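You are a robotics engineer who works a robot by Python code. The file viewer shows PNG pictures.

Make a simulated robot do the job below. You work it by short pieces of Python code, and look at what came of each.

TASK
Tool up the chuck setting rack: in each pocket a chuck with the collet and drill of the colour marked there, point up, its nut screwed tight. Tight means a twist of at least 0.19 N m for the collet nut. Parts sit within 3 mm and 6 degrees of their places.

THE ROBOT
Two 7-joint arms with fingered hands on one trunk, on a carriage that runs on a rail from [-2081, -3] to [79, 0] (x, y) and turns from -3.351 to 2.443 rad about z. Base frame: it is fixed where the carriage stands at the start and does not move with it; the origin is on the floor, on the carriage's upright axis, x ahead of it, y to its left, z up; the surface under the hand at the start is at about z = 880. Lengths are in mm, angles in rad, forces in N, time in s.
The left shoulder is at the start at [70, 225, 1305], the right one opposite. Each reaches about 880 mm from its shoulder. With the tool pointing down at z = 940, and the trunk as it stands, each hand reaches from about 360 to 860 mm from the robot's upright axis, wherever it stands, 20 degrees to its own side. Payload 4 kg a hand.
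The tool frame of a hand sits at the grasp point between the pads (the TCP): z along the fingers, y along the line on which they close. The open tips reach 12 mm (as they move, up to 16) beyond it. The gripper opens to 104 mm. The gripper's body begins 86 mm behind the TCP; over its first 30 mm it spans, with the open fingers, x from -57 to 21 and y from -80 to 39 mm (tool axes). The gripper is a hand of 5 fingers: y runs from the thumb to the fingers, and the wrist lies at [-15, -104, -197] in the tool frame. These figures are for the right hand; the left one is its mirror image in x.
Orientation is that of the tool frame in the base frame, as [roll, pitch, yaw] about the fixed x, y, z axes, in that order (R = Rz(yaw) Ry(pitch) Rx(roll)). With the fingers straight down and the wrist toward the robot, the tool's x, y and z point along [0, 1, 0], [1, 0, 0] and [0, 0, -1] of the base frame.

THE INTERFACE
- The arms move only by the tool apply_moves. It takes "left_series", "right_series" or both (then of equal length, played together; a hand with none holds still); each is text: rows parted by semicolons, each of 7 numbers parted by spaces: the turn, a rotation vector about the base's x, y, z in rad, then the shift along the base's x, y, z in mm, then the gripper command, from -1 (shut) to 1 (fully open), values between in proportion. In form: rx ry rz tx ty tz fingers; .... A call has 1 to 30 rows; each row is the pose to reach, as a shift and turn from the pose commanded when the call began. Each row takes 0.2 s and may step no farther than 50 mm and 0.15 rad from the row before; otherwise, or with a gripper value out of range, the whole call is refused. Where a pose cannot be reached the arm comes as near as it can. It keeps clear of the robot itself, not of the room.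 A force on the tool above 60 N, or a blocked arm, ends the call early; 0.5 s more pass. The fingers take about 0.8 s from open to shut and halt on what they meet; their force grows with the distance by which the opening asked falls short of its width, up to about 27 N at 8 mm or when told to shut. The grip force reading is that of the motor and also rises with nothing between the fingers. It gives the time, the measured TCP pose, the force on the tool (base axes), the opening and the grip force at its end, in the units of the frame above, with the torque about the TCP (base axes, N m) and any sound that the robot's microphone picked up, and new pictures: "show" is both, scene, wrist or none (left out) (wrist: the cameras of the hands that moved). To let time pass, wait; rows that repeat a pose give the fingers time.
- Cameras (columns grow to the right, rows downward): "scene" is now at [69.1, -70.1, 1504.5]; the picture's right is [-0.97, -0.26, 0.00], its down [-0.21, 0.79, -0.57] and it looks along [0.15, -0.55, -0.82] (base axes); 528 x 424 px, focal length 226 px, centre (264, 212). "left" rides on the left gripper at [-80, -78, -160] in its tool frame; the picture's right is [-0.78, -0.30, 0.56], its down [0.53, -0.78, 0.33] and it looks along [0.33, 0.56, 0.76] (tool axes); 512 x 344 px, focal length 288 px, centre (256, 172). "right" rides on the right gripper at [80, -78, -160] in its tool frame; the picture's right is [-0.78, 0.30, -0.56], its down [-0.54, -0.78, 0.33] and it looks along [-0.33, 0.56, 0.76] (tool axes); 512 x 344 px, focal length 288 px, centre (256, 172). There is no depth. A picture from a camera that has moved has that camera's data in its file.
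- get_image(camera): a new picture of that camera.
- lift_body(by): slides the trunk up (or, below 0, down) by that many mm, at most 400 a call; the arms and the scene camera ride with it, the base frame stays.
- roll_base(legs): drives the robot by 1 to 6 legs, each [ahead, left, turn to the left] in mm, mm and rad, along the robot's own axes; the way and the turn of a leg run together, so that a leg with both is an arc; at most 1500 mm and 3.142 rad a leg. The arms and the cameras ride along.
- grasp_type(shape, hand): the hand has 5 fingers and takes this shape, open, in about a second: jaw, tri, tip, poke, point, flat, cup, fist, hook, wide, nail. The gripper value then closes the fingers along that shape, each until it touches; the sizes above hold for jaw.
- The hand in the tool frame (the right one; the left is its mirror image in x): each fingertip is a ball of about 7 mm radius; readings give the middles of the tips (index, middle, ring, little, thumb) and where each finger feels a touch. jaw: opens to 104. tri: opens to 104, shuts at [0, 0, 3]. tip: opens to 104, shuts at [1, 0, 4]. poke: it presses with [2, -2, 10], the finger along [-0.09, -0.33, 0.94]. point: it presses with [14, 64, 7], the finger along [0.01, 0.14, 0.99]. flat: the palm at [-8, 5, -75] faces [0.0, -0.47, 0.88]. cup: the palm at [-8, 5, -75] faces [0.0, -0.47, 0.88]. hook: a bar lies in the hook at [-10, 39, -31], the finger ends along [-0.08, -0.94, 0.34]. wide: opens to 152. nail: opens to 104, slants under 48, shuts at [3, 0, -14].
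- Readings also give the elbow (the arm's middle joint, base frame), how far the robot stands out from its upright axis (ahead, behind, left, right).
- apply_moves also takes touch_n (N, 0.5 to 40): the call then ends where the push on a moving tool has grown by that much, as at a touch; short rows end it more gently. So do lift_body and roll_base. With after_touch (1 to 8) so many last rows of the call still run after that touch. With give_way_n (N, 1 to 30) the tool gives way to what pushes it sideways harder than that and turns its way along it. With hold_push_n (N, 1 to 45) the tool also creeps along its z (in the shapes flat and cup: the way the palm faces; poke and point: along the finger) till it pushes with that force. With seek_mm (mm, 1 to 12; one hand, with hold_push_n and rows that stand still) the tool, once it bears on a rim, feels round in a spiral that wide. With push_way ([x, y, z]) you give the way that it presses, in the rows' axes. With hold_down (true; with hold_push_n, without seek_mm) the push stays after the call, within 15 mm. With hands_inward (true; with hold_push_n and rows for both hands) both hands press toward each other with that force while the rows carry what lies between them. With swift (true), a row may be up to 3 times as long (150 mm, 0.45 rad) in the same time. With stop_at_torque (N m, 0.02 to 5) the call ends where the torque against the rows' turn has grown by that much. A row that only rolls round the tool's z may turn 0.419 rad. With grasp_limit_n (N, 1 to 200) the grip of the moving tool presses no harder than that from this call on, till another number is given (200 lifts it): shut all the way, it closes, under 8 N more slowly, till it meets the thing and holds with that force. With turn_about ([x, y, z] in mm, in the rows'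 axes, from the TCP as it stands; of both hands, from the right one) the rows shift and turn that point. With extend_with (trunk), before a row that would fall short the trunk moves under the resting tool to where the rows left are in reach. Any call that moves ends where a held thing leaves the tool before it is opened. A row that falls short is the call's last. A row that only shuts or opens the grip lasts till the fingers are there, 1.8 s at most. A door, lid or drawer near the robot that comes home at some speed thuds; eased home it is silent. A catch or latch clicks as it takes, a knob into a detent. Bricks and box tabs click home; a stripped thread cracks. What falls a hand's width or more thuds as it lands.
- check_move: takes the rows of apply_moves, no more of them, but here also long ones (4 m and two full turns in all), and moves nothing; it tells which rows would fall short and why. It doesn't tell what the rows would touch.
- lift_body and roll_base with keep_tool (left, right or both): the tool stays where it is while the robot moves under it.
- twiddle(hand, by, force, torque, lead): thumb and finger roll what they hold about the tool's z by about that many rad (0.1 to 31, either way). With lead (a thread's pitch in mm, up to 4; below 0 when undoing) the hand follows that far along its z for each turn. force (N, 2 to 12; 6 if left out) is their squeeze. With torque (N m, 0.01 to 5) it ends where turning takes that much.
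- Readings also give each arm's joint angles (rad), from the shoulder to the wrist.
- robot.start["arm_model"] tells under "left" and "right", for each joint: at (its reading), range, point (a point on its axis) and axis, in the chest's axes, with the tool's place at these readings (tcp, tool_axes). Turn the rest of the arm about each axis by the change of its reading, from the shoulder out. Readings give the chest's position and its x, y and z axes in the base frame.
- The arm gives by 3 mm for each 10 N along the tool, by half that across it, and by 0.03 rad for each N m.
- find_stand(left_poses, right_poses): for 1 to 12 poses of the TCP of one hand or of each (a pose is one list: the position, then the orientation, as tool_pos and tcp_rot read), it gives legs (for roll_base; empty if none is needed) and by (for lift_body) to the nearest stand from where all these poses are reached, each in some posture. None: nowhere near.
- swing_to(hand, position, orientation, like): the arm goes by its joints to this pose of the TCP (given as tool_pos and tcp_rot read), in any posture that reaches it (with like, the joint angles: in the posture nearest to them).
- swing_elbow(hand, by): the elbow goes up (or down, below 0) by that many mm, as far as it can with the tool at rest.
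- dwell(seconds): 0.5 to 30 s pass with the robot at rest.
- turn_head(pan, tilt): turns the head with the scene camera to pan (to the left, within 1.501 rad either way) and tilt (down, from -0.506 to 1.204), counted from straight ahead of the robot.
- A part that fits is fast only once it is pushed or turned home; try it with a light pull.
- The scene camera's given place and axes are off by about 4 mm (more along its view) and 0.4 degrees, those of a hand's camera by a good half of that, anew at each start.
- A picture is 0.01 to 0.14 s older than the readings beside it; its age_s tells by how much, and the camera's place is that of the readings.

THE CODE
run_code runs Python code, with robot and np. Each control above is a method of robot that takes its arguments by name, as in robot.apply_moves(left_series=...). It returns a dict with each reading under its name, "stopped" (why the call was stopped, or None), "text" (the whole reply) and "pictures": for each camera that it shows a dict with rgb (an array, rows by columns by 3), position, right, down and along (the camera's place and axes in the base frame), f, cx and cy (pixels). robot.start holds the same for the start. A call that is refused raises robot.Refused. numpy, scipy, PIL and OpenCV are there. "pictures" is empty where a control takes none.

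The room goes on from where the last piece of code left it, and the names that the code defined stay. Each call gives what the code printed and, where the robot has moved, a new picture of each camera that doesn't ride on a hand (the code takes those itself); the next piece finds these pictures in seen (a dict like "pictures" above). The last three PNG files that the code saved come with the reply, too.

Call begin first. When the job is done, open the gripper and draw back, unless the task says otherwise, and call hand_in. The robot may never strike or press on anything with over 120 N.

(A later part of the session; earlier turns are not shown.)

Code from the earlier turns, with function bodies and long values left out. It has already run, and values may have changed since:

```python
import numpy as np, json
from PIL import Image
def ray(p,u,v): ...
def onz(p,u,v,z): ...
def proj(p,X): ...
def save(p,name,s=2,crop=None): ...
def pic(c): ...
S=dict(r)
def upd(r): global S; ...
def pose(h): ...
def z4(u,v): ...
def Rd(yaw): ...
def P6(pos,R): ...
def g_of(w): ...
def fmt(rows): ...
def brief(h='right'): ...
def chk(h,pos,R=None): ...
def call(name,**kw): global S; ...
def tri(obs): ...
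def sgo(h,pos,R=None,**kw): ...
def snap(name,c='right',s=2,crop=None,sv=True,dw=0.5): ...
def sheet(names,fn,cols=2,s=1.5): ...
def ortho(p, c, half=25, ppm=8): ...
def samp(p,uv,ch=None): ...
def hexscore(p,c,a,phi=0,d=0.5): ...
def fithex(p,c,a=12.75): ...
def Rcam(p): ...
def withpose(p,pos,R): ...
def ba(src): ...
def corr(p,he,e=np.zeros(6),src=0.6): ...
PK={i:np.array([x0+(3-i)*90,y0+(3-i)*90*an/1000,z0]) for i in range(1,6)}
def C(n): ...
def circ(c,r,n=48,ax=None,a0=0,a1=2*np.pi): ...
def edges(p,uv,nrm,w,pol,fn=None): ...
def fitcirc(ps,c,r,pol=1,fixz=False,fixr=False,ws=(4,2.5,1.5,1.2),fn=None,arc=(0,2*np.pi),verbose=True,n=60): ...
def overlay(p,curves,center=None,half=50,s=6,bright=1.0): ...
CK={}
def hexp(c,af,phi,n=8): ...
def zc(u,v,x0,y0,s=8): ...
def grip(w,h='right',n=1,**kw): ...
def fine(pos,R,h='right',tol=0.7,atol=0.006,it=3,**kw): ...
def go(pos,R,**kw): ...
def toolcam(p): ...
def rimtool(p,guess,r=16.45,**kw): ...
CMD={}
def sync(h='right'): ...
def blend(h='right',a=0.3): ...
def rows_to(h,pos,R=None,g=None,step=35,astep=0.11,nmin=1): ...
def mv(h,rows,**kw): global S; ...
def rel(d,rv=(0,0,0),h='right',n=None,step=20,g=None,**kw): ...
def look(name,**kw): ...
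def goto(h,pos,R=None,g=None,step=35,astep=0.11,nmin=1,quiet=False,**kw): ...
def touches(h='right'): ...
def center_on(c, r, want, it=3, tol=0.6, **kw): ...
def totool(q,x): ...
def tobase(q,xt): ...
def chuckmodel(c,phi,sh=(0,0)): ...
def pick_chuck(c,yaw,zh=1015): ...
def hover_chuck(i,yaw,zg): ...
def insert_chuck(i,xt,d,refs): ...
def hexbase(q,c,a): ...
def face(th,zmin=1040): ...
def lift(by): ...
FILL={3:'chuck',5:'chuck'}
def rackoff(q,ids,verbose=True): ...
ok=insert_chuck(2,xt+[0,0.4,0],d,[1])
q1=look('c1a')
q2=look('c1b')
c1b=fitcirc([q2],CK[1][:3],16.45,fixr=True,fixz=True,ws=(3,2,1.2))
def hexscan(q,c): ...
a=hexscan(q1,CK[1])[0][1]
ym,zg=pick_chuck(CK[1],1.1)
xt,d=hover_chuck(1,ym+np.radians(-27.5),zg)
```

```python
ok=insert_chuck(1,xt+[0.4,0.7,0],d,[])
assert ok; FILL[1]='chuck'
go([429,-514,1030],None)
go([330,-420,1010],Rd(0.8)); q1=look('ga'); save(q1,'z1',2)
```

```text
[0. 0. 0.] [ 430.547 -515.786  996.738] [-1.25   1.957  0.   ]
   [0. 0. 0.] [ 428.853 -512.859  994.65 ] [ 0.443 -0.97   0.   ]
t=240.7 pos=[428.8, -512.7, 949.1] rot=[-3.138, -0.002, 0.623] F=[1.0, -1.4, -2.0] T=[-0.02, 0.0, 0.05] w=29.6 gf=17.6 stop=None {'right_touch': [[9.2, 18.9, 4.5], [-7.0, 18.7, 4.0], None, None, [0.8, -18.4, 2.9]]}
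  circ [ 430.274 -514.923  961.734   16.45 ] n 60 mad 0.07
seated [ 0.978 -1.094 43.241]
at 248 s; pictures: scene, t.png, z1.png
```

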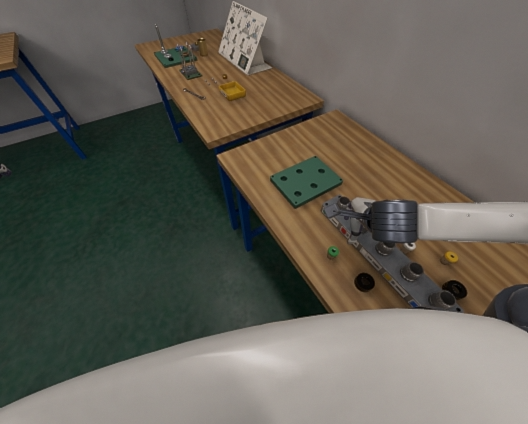

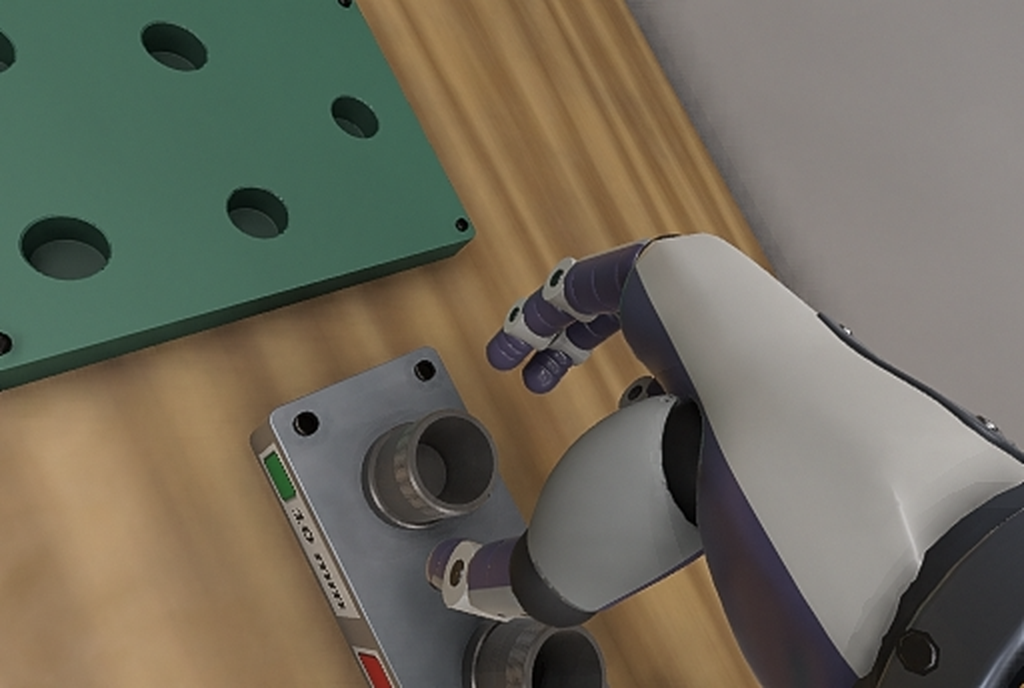

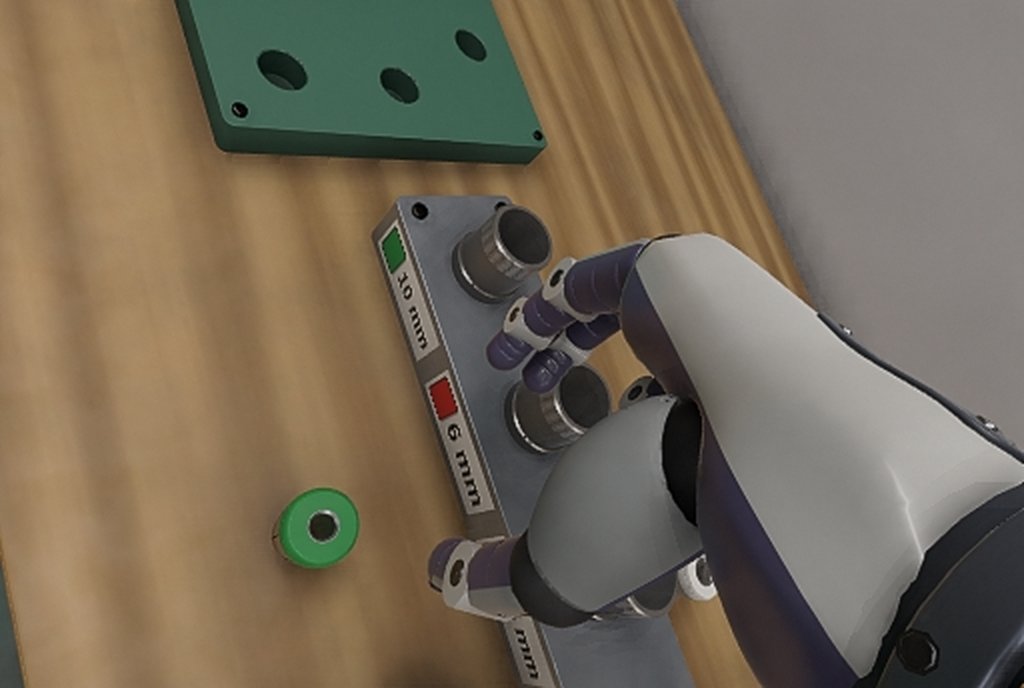

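```python
W={'k5':(389,341),'k6':(271,194),'k7':(288,123),'k8':(141,296),'k4':(362,401)}
X,res=tri([(C(n),u/1.5,v/1.5) for n,(u,v) in W.items()]); print(X,res)
xw=fitcirc([C(n) for n in W],X,8,pol=1,ws=(3,2,1.2))
def zoom(p,c,half=30,s=10,b=1.0,curves=[]): return overlay(p,curves,c,half,s,b)
cw=xw[:3]
cur=[circ(cw,xw[3]),circ(cw,14),circ(cw-[0,0,4],16.5),circ(np.r_[cw[:2],880.3],11.5)]
sheet([zoom(C(n),cw-[0,0,15],32,10,1,cur) for n in ('k6','k7','k8','k5')],'z1',2,1)
sheet([zoom(C(n),c,32,10,2.5) for n,c in (('k7',[64,-610,895]),('k8',[64,-610,895]),('k6',[203,-780,895]),('a2',[-25,-577,895]))],'z2',2,1)
```

```text
[ 218.033 -599.299  917.379] [[0.0, -1.2], [-0.2, 0.9], [-0.1, 0.0], [0.1, 0.1], [0.5, 0.0]]
  circ [ 216.573 -598.635  918.755    8.26 ] n 271 mad 0.12
at 248 s; pictures: z1.png, z2.png
```

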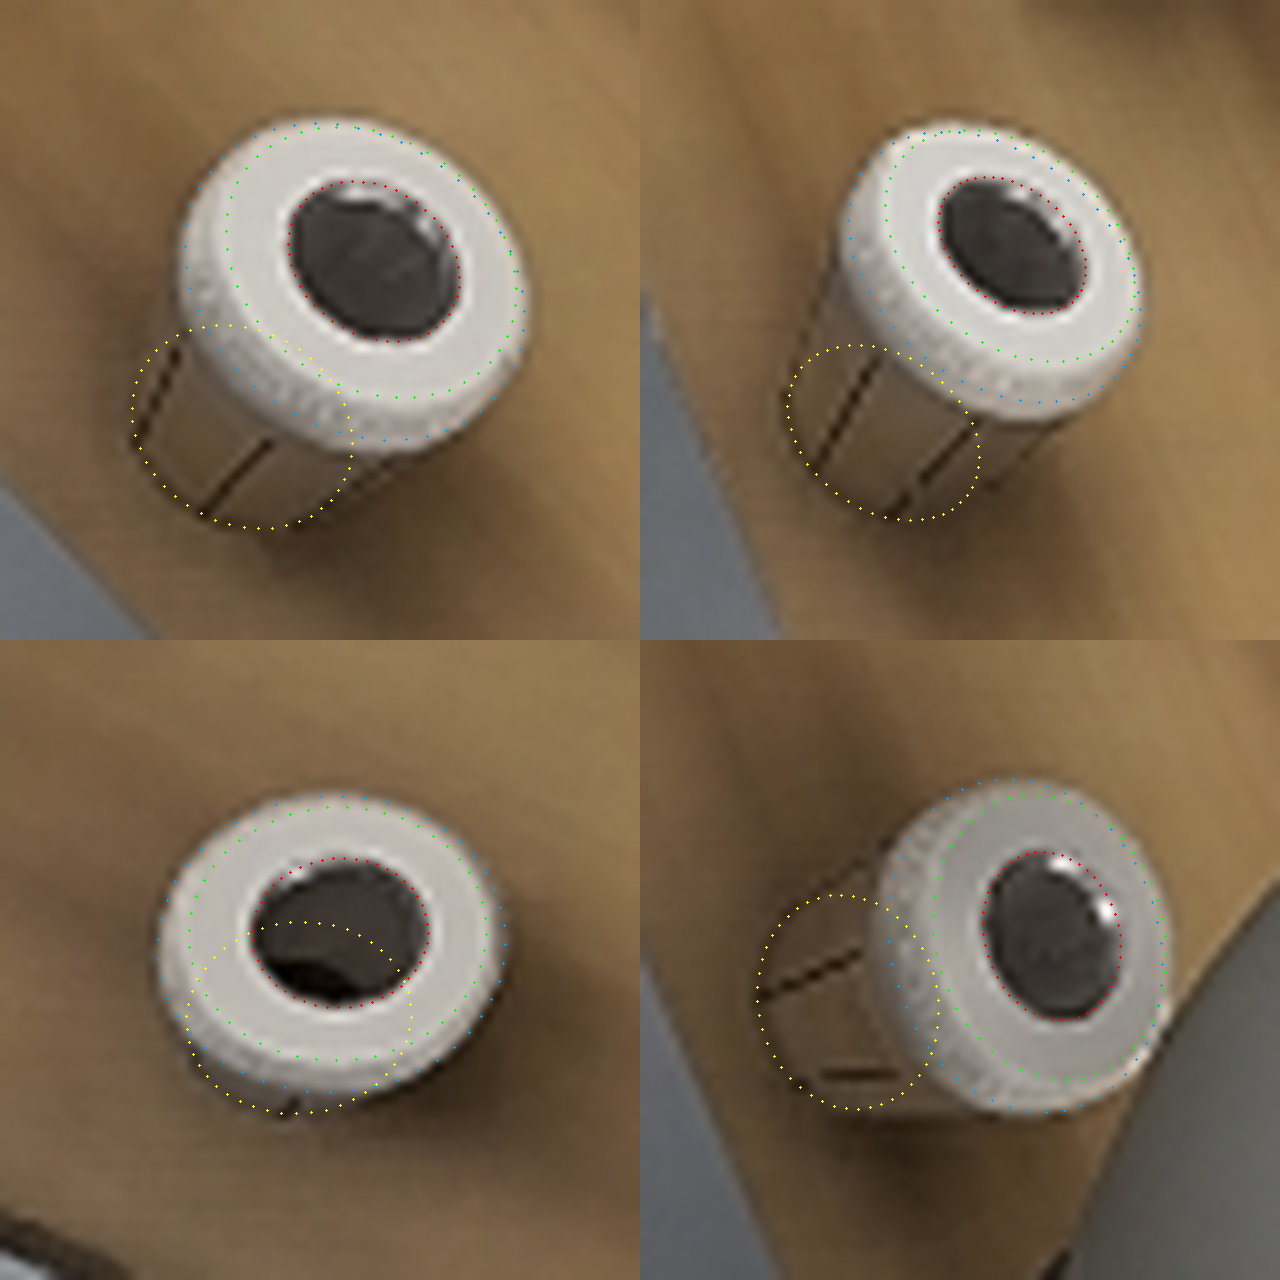

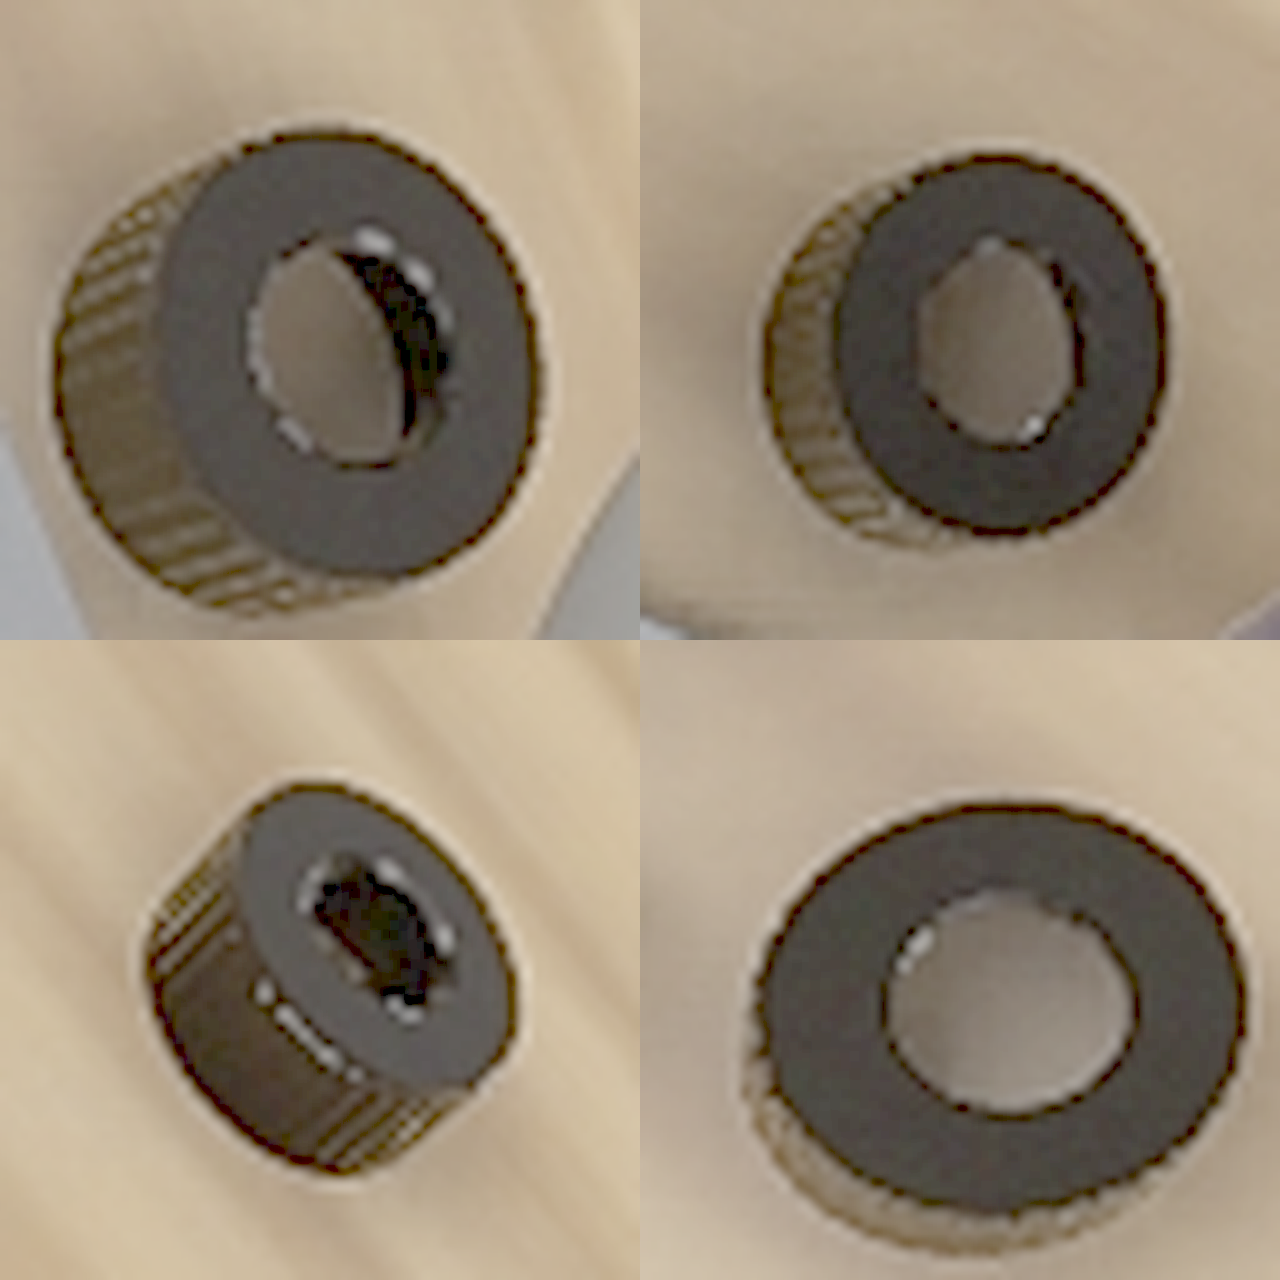

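```python
COLF={'green':lambda V:V[...,1]-V[...,0],'red':lambda V:V[...,0]-1.6*V[...,1],'blue':lambda V:V[...,2]-V[...,0],
      'yellow':lambda V:(V[...,0]+V[...,1])/2-1.8*V[...,2],'white':lambda V:V[...,2]}
BORE={'green':10,'red':6,'white':14,'yellow':8,'blue':12}
POCK={'green':1,'red':2,'white':3,'yellow':4,'blue':5}
def fit_collet(q,col,guess,ws=(9,5,3,2),**kw):
    # guess: centre of the top face
    x=fitcirc([q],np.array(guess[:3])-[0,0,4],17.0,pol=-1,fn=COLF[col],fixr=True,fixz=True,ws=ws,verbose=False,**kw)[:3]+[0,0,4]
    y=fitcirc([q],x,BORE[col]/2+1.25,pol=-1,fn=lambda V:-COLF[col](V),fixr=True,fixz=True,ws=(2,1.5,1.2),verbose=False)[:3]
    return x,y
def fit_collet(q,col,guess,ws=(9,5,3,2),**kw):
    x=fitcirc([q],np.array(guess[:3])-[0,0,4],17.0,pol=-1,fn=COLF[col],fixr=True,fixz=True,ws=ws,verbose=False,**kw)[:3]+[0,0,4]
    y=fitcirc([q],x,BORE[col]/2+1.25,pol=1,fn=COLF[col],fixr=True,fixz=True,ws=(2,1.5,1.2),verbose=False)[:3]
    return x,y
CO={}
q=C('ga'); print(fit_collet(q,'green',onz(q,323/2,526/2,918.7)))
print(fit_collet(C('k3'),'green',onz(C('k3'),79/1.5,310/1.5,918.7)))
for n in ('k6','k7','k8'): print(fit_collet(C(n),'white',[216.6,-598.6,918.7]))
print(fit_collet(C('k8'),'yellow',onz(C('k8'),291/1.5,280/1.5,918.7)))
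print(fit_collet(C('a3'),'yellow',onz(C('a3'),337/2,195/2,918.7)))
```

```text
(array([ 322.746, -386.118,  918.7  ]), array([ 322.297, -385.826,  918.7  ]))
(array([ 322.515, -385.17 ,  918.7  ]), array([ 322.469, -385.764,  918.7  ]))
(array([ 216.352, -598.329,  918.7  ]), array([ 216.573, -598.689,  918.7  ]))
(array([ 216.372, -598.355,  918.7  ]), array([ 216.571, -598.647,  918.7  ]))
(array([ 216.547, -598.587,  918.7  ]), array([ 216.705, -598.716,  918.7  ]))
(array([ 126.883, -671.105,  918.7  ]), array([ 128.351, -670.472,  918.7  ]))
(array([ 126.247, -671.169,  918.7  ]), array([ 127.6  , -671.252,  918.7  ]))
at 248 s; pictures: none, as the robot has not moved
```

```python
CO={'green':np.array([322.6,-385.8,918.7]),'white':np.array([216.5,-598.6,918.7]),'yellow':np.array([126.8,-671.1,918.7])}
def servo(meas,want,it=3,tol=0.6,maxe=10):
    for k in range(it+1):
        q=look('t'); x=meas(q); xt=totool(q,x); R0=pose('right')[1]
        e=R0.apply([xt[0]-want[0],xt[1]-want[1],0]); e[2]=0
        print('  in tool',xt,'base',x,'err',e[:2])
        if np.linalg.norm(e)<tol or k==it: return xt,x
        assert np.linalg.norm(e)<maxe
        rel(e*0.85)
def pick_collet(col,yaw,zh=1015):
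    c=CO[col].copy(); R=Rd(yaw); p=CMD['right'][0]
    if p[2]<zh-2: go([p[0],p[1],zh],None)
    go([c[0],c[1],zh],R,g=g_of(56))
    go([c[0],c[1],965],R); xt,c=servo(lambda q:fit_collet(q,col,c)[0],(0,0.6),it=0)
    go([c[0],c[1],935],R,step=15,touch_n=4)
    xt,c=servo(lambda q:fit_collet(q,col,c,ws=(4,3,2))[0],(0,0.6),it=1)
    r=rel([0,0,918.0-CMD['right'][0][2]],step=8,touch_n=3); assert not r['stopped'],r['stopped']
    xt,c=servo(lambda q:fit_collet(q,col,c,ws=(3,2))[0],(0,0.6),it=2,tol=0.8)
    grip(41); grip(0,grasp_limit_n=4); grip(0,grasp_limit_n=9,n=3)
    q=look('t'); brief(); save(q,'t',2)
    return xt[2]
face(-0.85,1030); lift(60)
zt=pick_collet('green',0.9)
```

```text
base [75.5, -1.7, -0.855] [95.8, -489.3, 1030.2] [-249.5, -474.8, 1306.3]
chest [75.7, -0.6, 1394.4] [95.4, -491.4, 1090.0]
  in tool [-0.735  2.065 46.987] base [ 324.333 -386.122  918.7  ] err [ 0.695 -1.485]
  in tool [-1.003  0.516 15.727] base [ 322.888 -386.425  918.7  ] err [-0.688 -0.735]
  in tool [ 0.072  0.185 16.327] base [ 324.205 -386.538  918.7  ] err [-0.281  0.314]
  in tool [ 0.269 -0.57  -1.678] base [ 323.621 -385.924  918.7  ] err [-0.751  0.936]
  in tool [-0.684  1.122 -0.303] base [ 324.252 -387.423  918.7  ] err [-0.015 -0.861]
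  in tool [ 0.051 -0.134 -1.007] base [ 323.934 -386.555  918.7  ] err [-0.545  0.495]
t=268.1 pos=[323.8, -386.6, 917.7] rot=[3.139, 0.002, 0.902] F=[-0.6, -0.8, 1.1] T=[0.0, 0.0, 0.0] w=23.5 gf=8.3 stop=None {'right_touch': [[6.9, 15.3, 4.1], [-7.5, 15.4, 3.4], None, None, [-0.6, -16.2, 2.1]]}
at 268 s; pictures: scene, t.png
```

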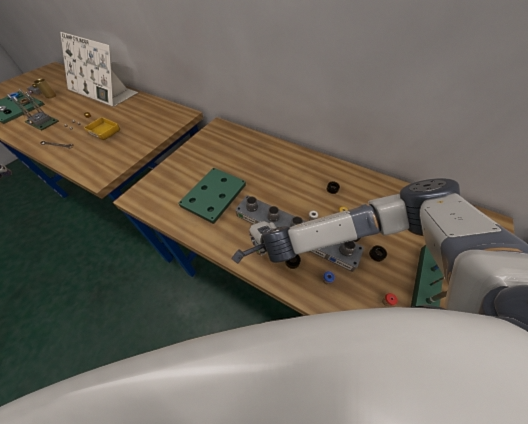

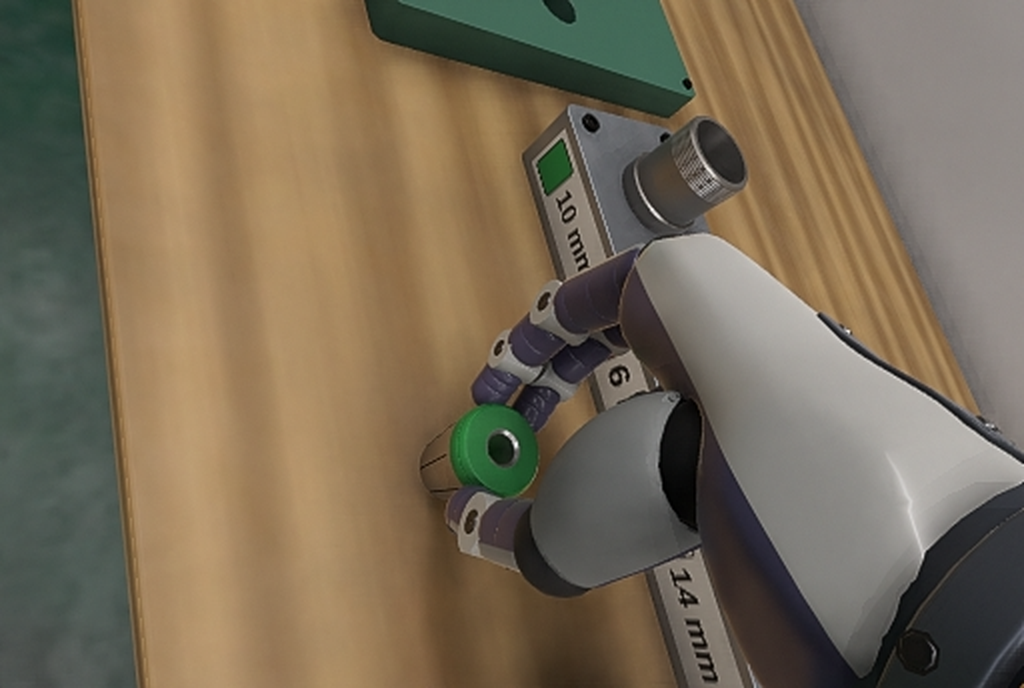

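```python
def hover_collet(col,yaw,zt):
    i=POCK[col]; R=Rd(yaw)
    go([PK[i][0],PK[i][1],CMD['right'][0][2]],R); go([PK[i][0],PK[i][1],1030],R)
    q=look('h'); brief()
    top=fit_collet(q,col,tobase(q,[0,0.3,zt]),ws=(4,3,2))[0]; xt=totool(q,top)
    rim=fitcirc([q],PK[i]+[0,0,42.8],16.45,fixr=True,fixz=True,ws=(3,2,1.2))[:3]
    print('  in hand',xt,'d',rim-top)
    Image.fromarray(overlay(q,[circ(top,14),circ(top-[0,0,7],16.5),circ(top-[0,0,38.4],11.5),circ(rim,16.45)],top-[0,0,25],55,8,1.3)).save('z1.png')
    return xt,rim-top
def lift_out(z=1030):
    rel([0,0,16],step=8); rel([0,0,z-CMD['right'][0][2]],step=30)
lift_out()
xt,d=hover_collet('green',0.9,zt)
```

```text
t=272.9 pos=[429.3, -513.4, 1028.7] rot=[-3.137, 0.001, 0.895] F=[-0.6, 0.4, -1.2] T=[-0.02, -0.02, 0.02] w=25.7 gf=8.7 stop=None {'right_touch': [[7.1, 15.4, 2.1], [-7.8, 13.7, 4.6], None, None, [0.0, -16.7, 3.6]]}
  circ [ 429.517 -513.872  961.293   16.45 ] n 43 mad 0.1
  in hand [ 0.088 -0.836 -1.002] d [  1.107  -0.847 -68.74 ]
at 273 s; pictures: scene, z1.png
```

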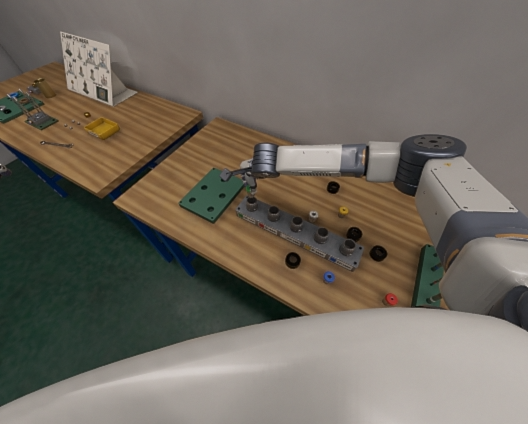

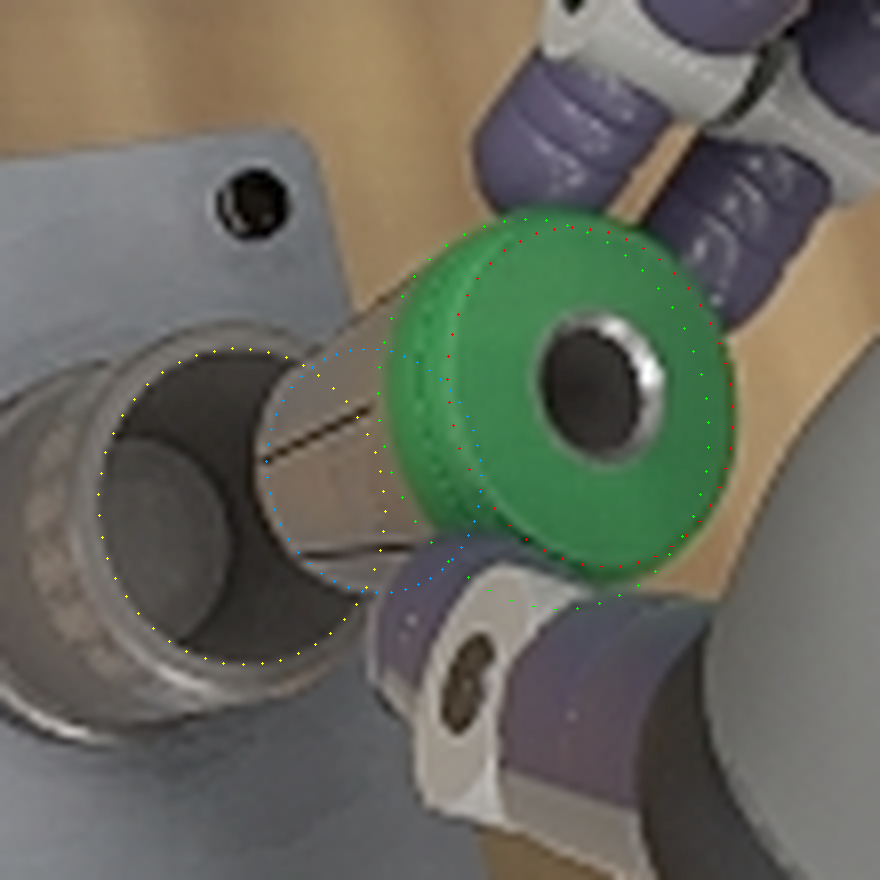

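```python
def insert_collet(col,d):
    i=POCK[col]
    rel([d[0],d[1],1003-CMD['right'][0][2]])
    r=rel([0,0,-42],n=21,touch_n=3); q=look('t'); brief()
    z=S['right_tool_pos'][2]
    if z>974: print('NOT IN'); save(q,'t',2); return False
    grip(42); grip(56); rel([0,0,35],step=15)
    q=look('t'); save(q,'t',2)
    return True
d=d*0.5
insert_collet('green',d)
```

```text
t=278.4 pos=[430.1, -513.2, 974.4] rot=[-3.139, 0.001, 0.895] F=[1.0, 0.8, -0.2] T=[-0.05, 0.01, -0.07] w=23.7 gf=8.8 stop=None {'right_touch': [[6.8, 14.1, 4.9], [-6.4, 15.3, 6.0], None, None, [-0.4, -16.4, 2.6]]}
NOT IN
at 278 s; pictures: scene, t.png
```

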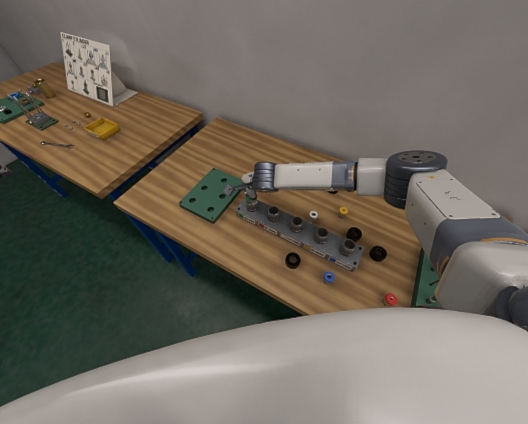

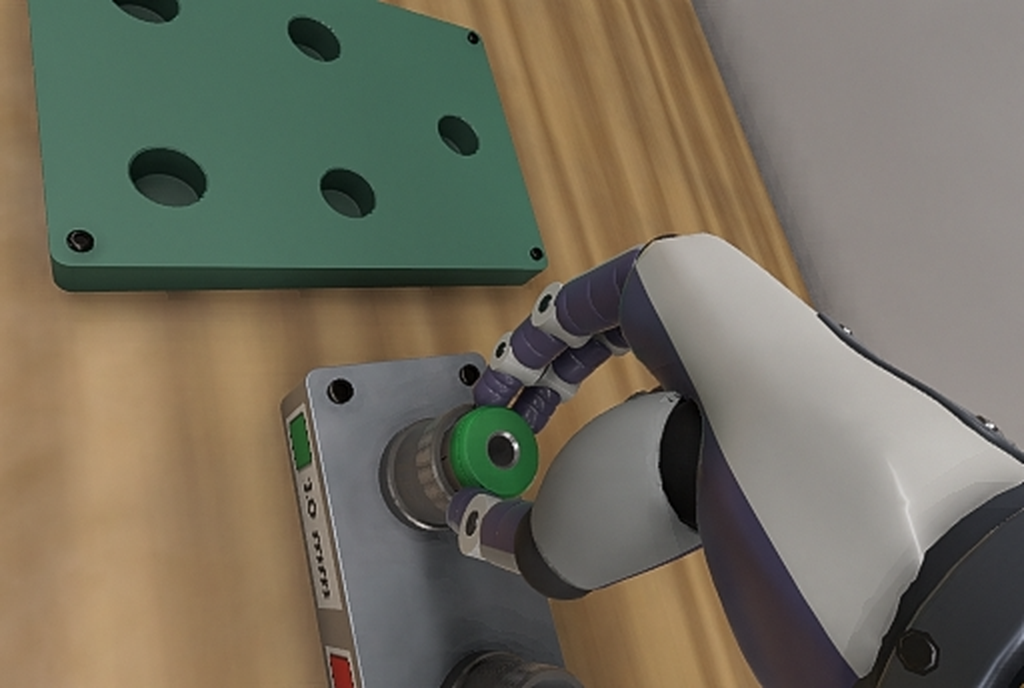

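```python
grip(42); grip(56); rel([0,0,30],step=15)
qa=look('ca'); save(qa,'t',2)
go([350,-530,1020],Rd(0.7)); qb=look('cb')
x=fitcirc([qa,qb],PK[1]+[0,0,48],17,pol=-1,fn=COLF['green'],fixr=True,ws=(6,4,2)); print(x[:3]+[0,0,4]-PK[1])
def colletmodel(t): return [circ(t,14),circ(t-[0,0,7],16.5),circ(np.r_[t[:2],961.3],19.3)]
sheet([overlay(q,colletmodel(x[:3]+[0,0,4]),x[:3]-[0,0,10],45,8,1.2) for q in (qa,qb)],'z1',2,1)
```

```text
circ [ 429.445 -513.166  964.789   17.   ] n 116 mad 0.44
[ 0.149  0.662 50.295]
at 284 s; pictures: scene, t.png, z1.png
```

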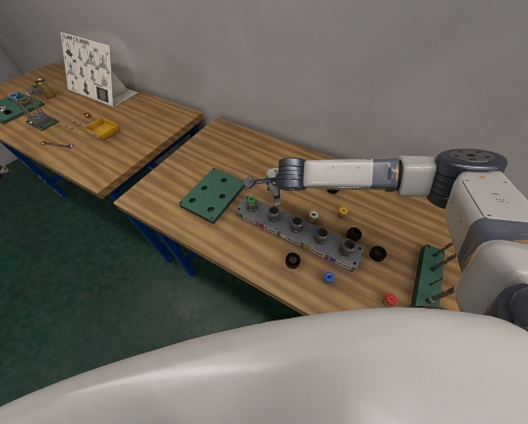

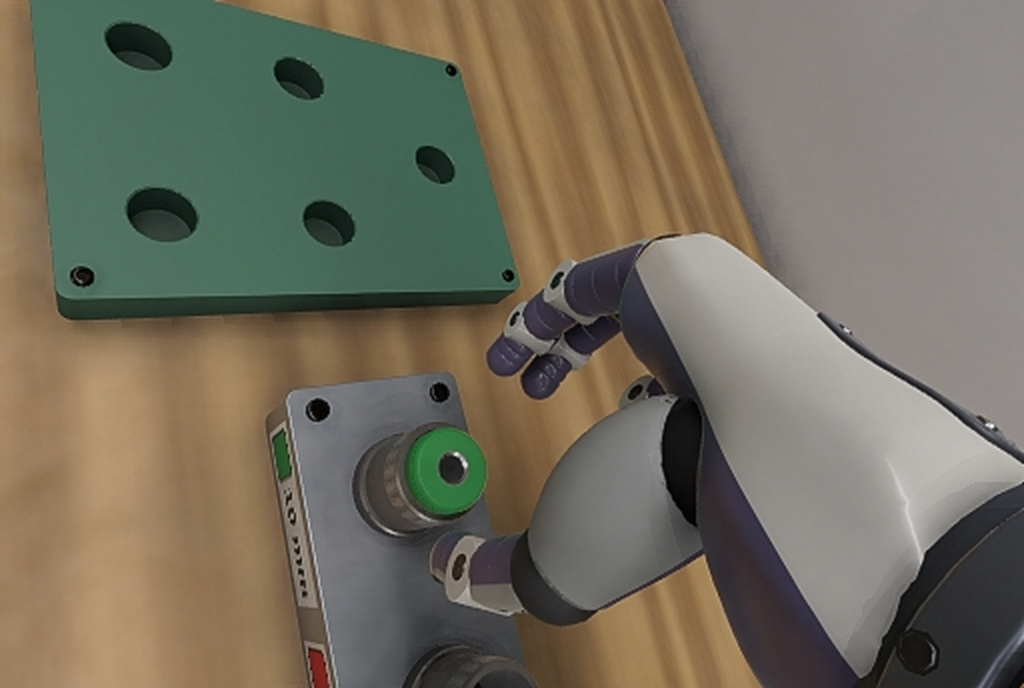

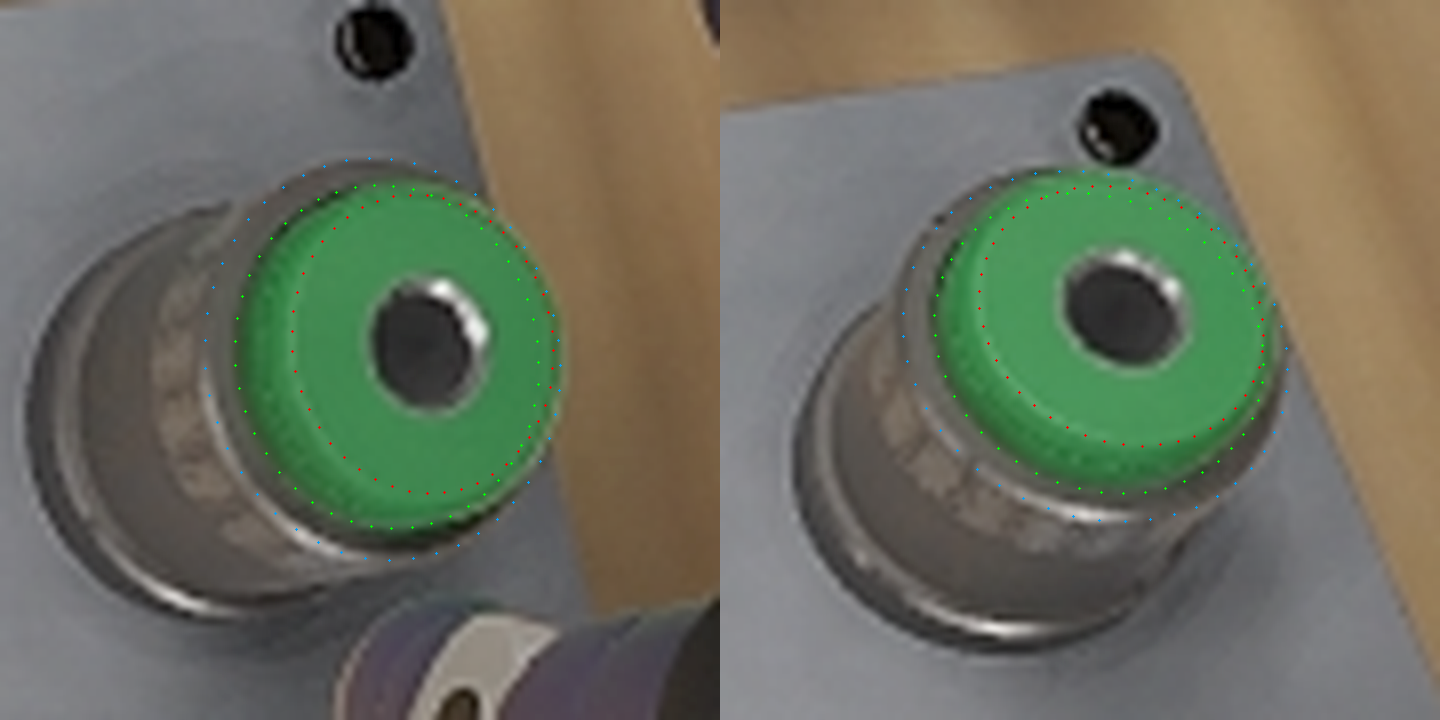

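```python
FILL[1]='collet'
def insert_collet(col,d):
    i=POCK[col]
    rel([d[0],d[1],1003-CMD['right'][0][2]])
    r=rel([0,0,-36],n=18,touch_n=3); q=look('t'); brief()
    z=S['right_tool_pos'][2]
    if z>977.5: print('NOT IN'); save(q,'t',2); return False
    grip(42); grip(56); rel([0,0,35],step=15)
    q=look('t'); save(q,'t_'+col,1.5); FILL[i]='collet'
    x=fitcirc([q],PK[i]+[0,0,46.5],17,pol=-1,fn=COLF[col],fixr=True,fixz=True,ws=(4,3,2),verbose=False); print('sits',x[:3]-PK[i])
    return True
zt=pick_collet('white',1.3,1020); lift_out()
xt,d=hover_collet('white',0.7,zt); assert np.linalg.norm(d[:2])<4
assert insert_collet('white',d*0.7)
zt=pick_collet('yellow',0.7,1020); lift_out()
xt,d=hover_collet('yellow',0.6,zt); assert np.linalg.norm(d[:2])<4
assert insert_collet('yellow',d*0.7)
```

```text
in tool [ 0.452 -0.098 46.099] base [ 216.364 -599.031  918.7  ] err [-0.552  0.623]
  in tool [ 0.085  0.565 16.357] base [ 216.773 -598.846  918.7  ] err [-0.011  0.092]
  in tool [-0.85   1.139  0.059] base [ 218.094 -600.116  918.7  ] err [ 0.292 -0.964]
  in tool [ 0.438  0.215 -0.246] base [ 216.975 -599.661  918.7  ] err [-0.254  0.525]
t=295.4 pos=[216.5, -600.2, 918.3] rot=[3.141, 0.001, 1.3] F=[0.6, 0.0, 0.6] T=[-0.03, 0.01, 0.01] w=23.3 gf=9.2 stop=None {'right_touch': [[7.6, 15.4, 3.8], [-6.5, 13.9, 4.8], None, None, [0.1, -16.0, 3.5]]}
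t=300.3 pos=[248.5, -516.9, 1029.4] rot=[3.141, -0.001, 0.703] F=[-0.8, -0.6, -1.7] T=[-0.03, 0.0, -0.01] w=22.5 gf=9.3 stop=None {'right_touch': [[5.9, 15.0, 3.9], [-5.5, 14.7, 4.1], None, None, [-0.5, -15.7, 2.3]]}
  circ [ 249.541 -515.103  961.293   16.45 ] n 44 mad 0.09
  in hand [ 1.504 -0.868 -0.244] d [  0.311  -0.353 -68.194]
t=305.4 pos=[250.0, -513.8, 973.7] rot=[3.141, -0.001, 0.703] F=[0.0, -0.1, -1.0] T=[-0.04, -0.02, 0.0] w=23.4 gf=9.1 stop=None {'right_touch': [[6.8, 14.0, 4.7], [-6.1, 14.3, 4.9], None, None, [0.5, -15.9, 3.2]]}
sits [-0.623  0.237 46.5  ]
  in tool [ 1.787  0.871 45.966] base [ 127.487 -670.317  918.7  ] err [1.539 0.949]
  in tool [-0.421 -0.202 16.785] base [ 126.053 -670.241  918.7  ] err [-0.84  0.34]
  in tool [-0.247 -0.034 16.787] base [ 126.187 -670.259  918.7  ] err [-0.598  0.324]
  in tool [-0.666  0.181 -0.63 ] base [ 126.456 -670.297  918.7  ] err [-0.779 -0.111]
t=321.5 pos=[126.8, -669.8, 918.2] rot=[3.141, -0.001, 0.703] F=[-0.4, -0.9, -0.2] T=[-0.01, 0.0, -0.01] w=25.5 gf=6.6 stop=None {'right_touch': [[4.8, 14.6, 4.4], [-6.7, 14.2, 4.3], None, None, [1.0, -16.5, 2.9]]}
t=326.2 pos=[161.0, -515.1, 1030.9] rot=[-3.14, -0.001, 0.595] F=[-0.1, 0.3, -2.2] T=[-0.01, -0.02, 0.03] w=23.6 gf=9.0 stop=None {'right_touch': [[5.2, 13.8, 3.9], [-7.0, 13.7, 4.9], None, None, [0.6, -16.5, 2.3]]}
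  circ [ 160.458 -513.87   961.293   16.45 ] n 47 mad 0.12
  in hand [-0.371  0.237 -0.63 ] d [  0.308   1.624 -70.07 ]
t=331.3 pos=[159.3, -515.7, 973.4] rot=[-3.14, -0.001, 0.596] F=[0.1, -0.9, -0.8] T=[-0.01, 0.01, 0.02] w=23.6 gf=8.8 stop=None {'right_touch': [[4.6, 13.3, 3.8], [-7.3, 14.9, 5.6], None, None, [0.0, -15.6, 3.4]]}
sits [-0.652  1.298 46.5  ]
at 335 s; pictures: scene, t.png, z1.png, t_yellow.png
```

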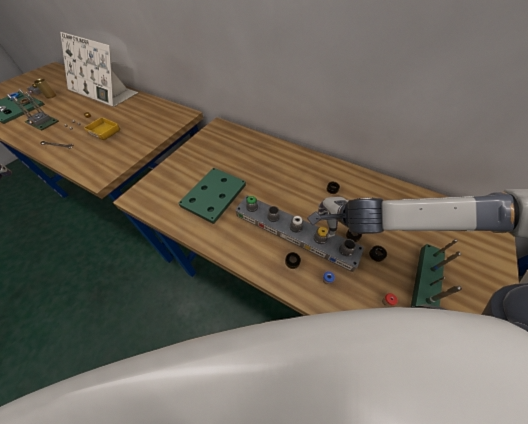

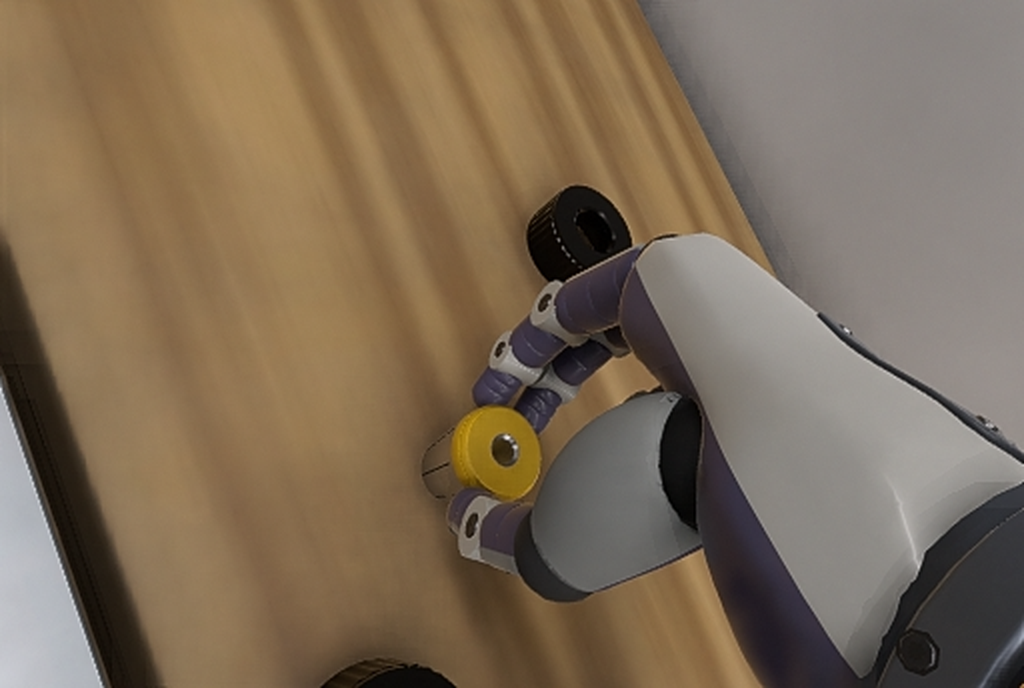

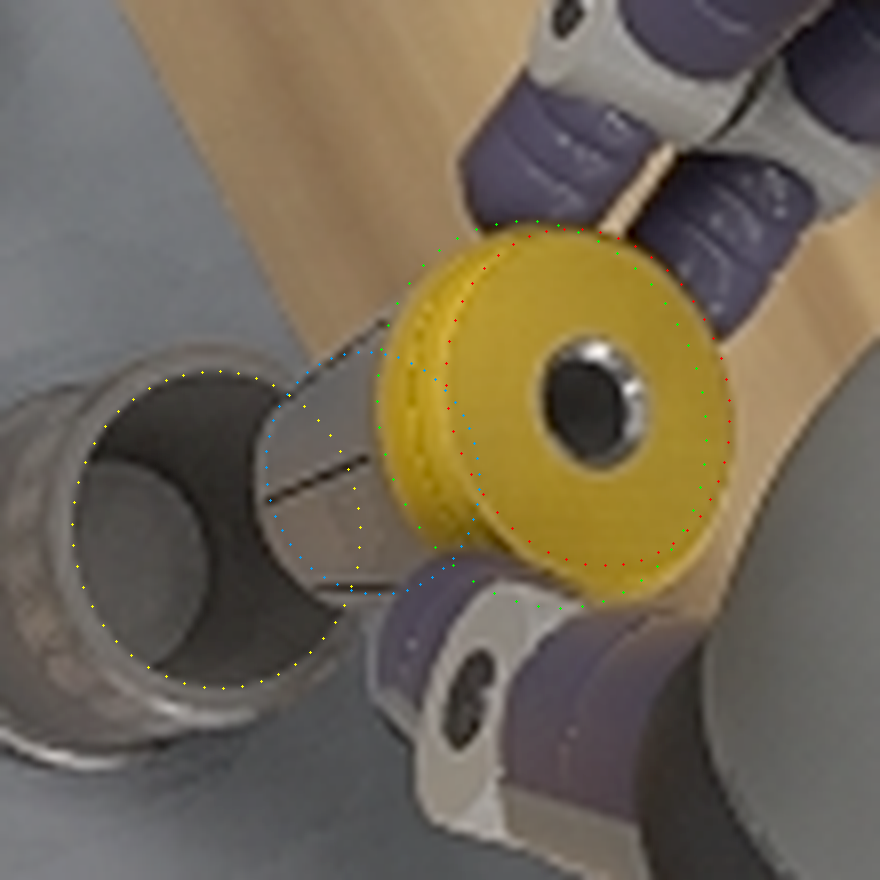

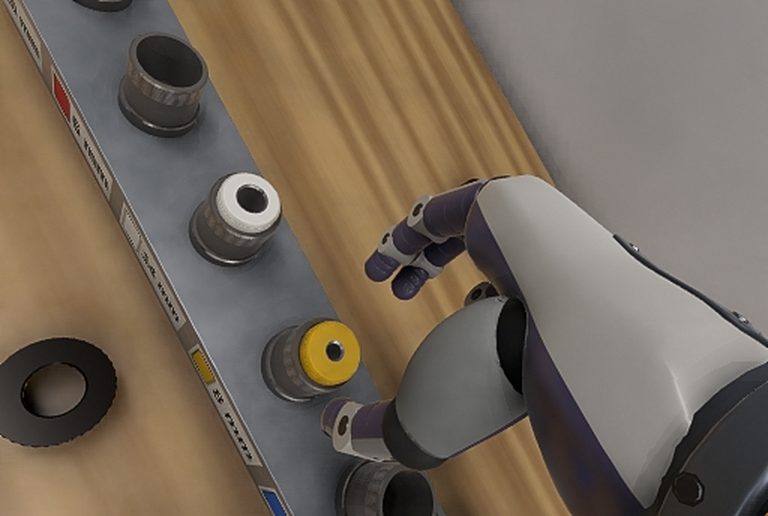

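```python
go([250,-540,1100],Rd(0.6))
face(-1.45,1100)
go([40,-440,1040],Rd(0.2)); q1=look('bl'); save(q1,'z1',2); print(S['right_elbow'])
go([-80,-450,1090],Rd(-0.3)); q2=look('rd'); save(q2,'z2',2); print(S['right_elbow'])
```

```text
base [75.8, 1.6, -1.443] [-80.9, -546.1, 1101.2] [-391.2, -324.7, 1346.4]
[-313.1, -366.0, 1280.3]
[-380.8, -325.2, 1317.1]
at 343 s; pictures: scene, z1.png, z2.png
```

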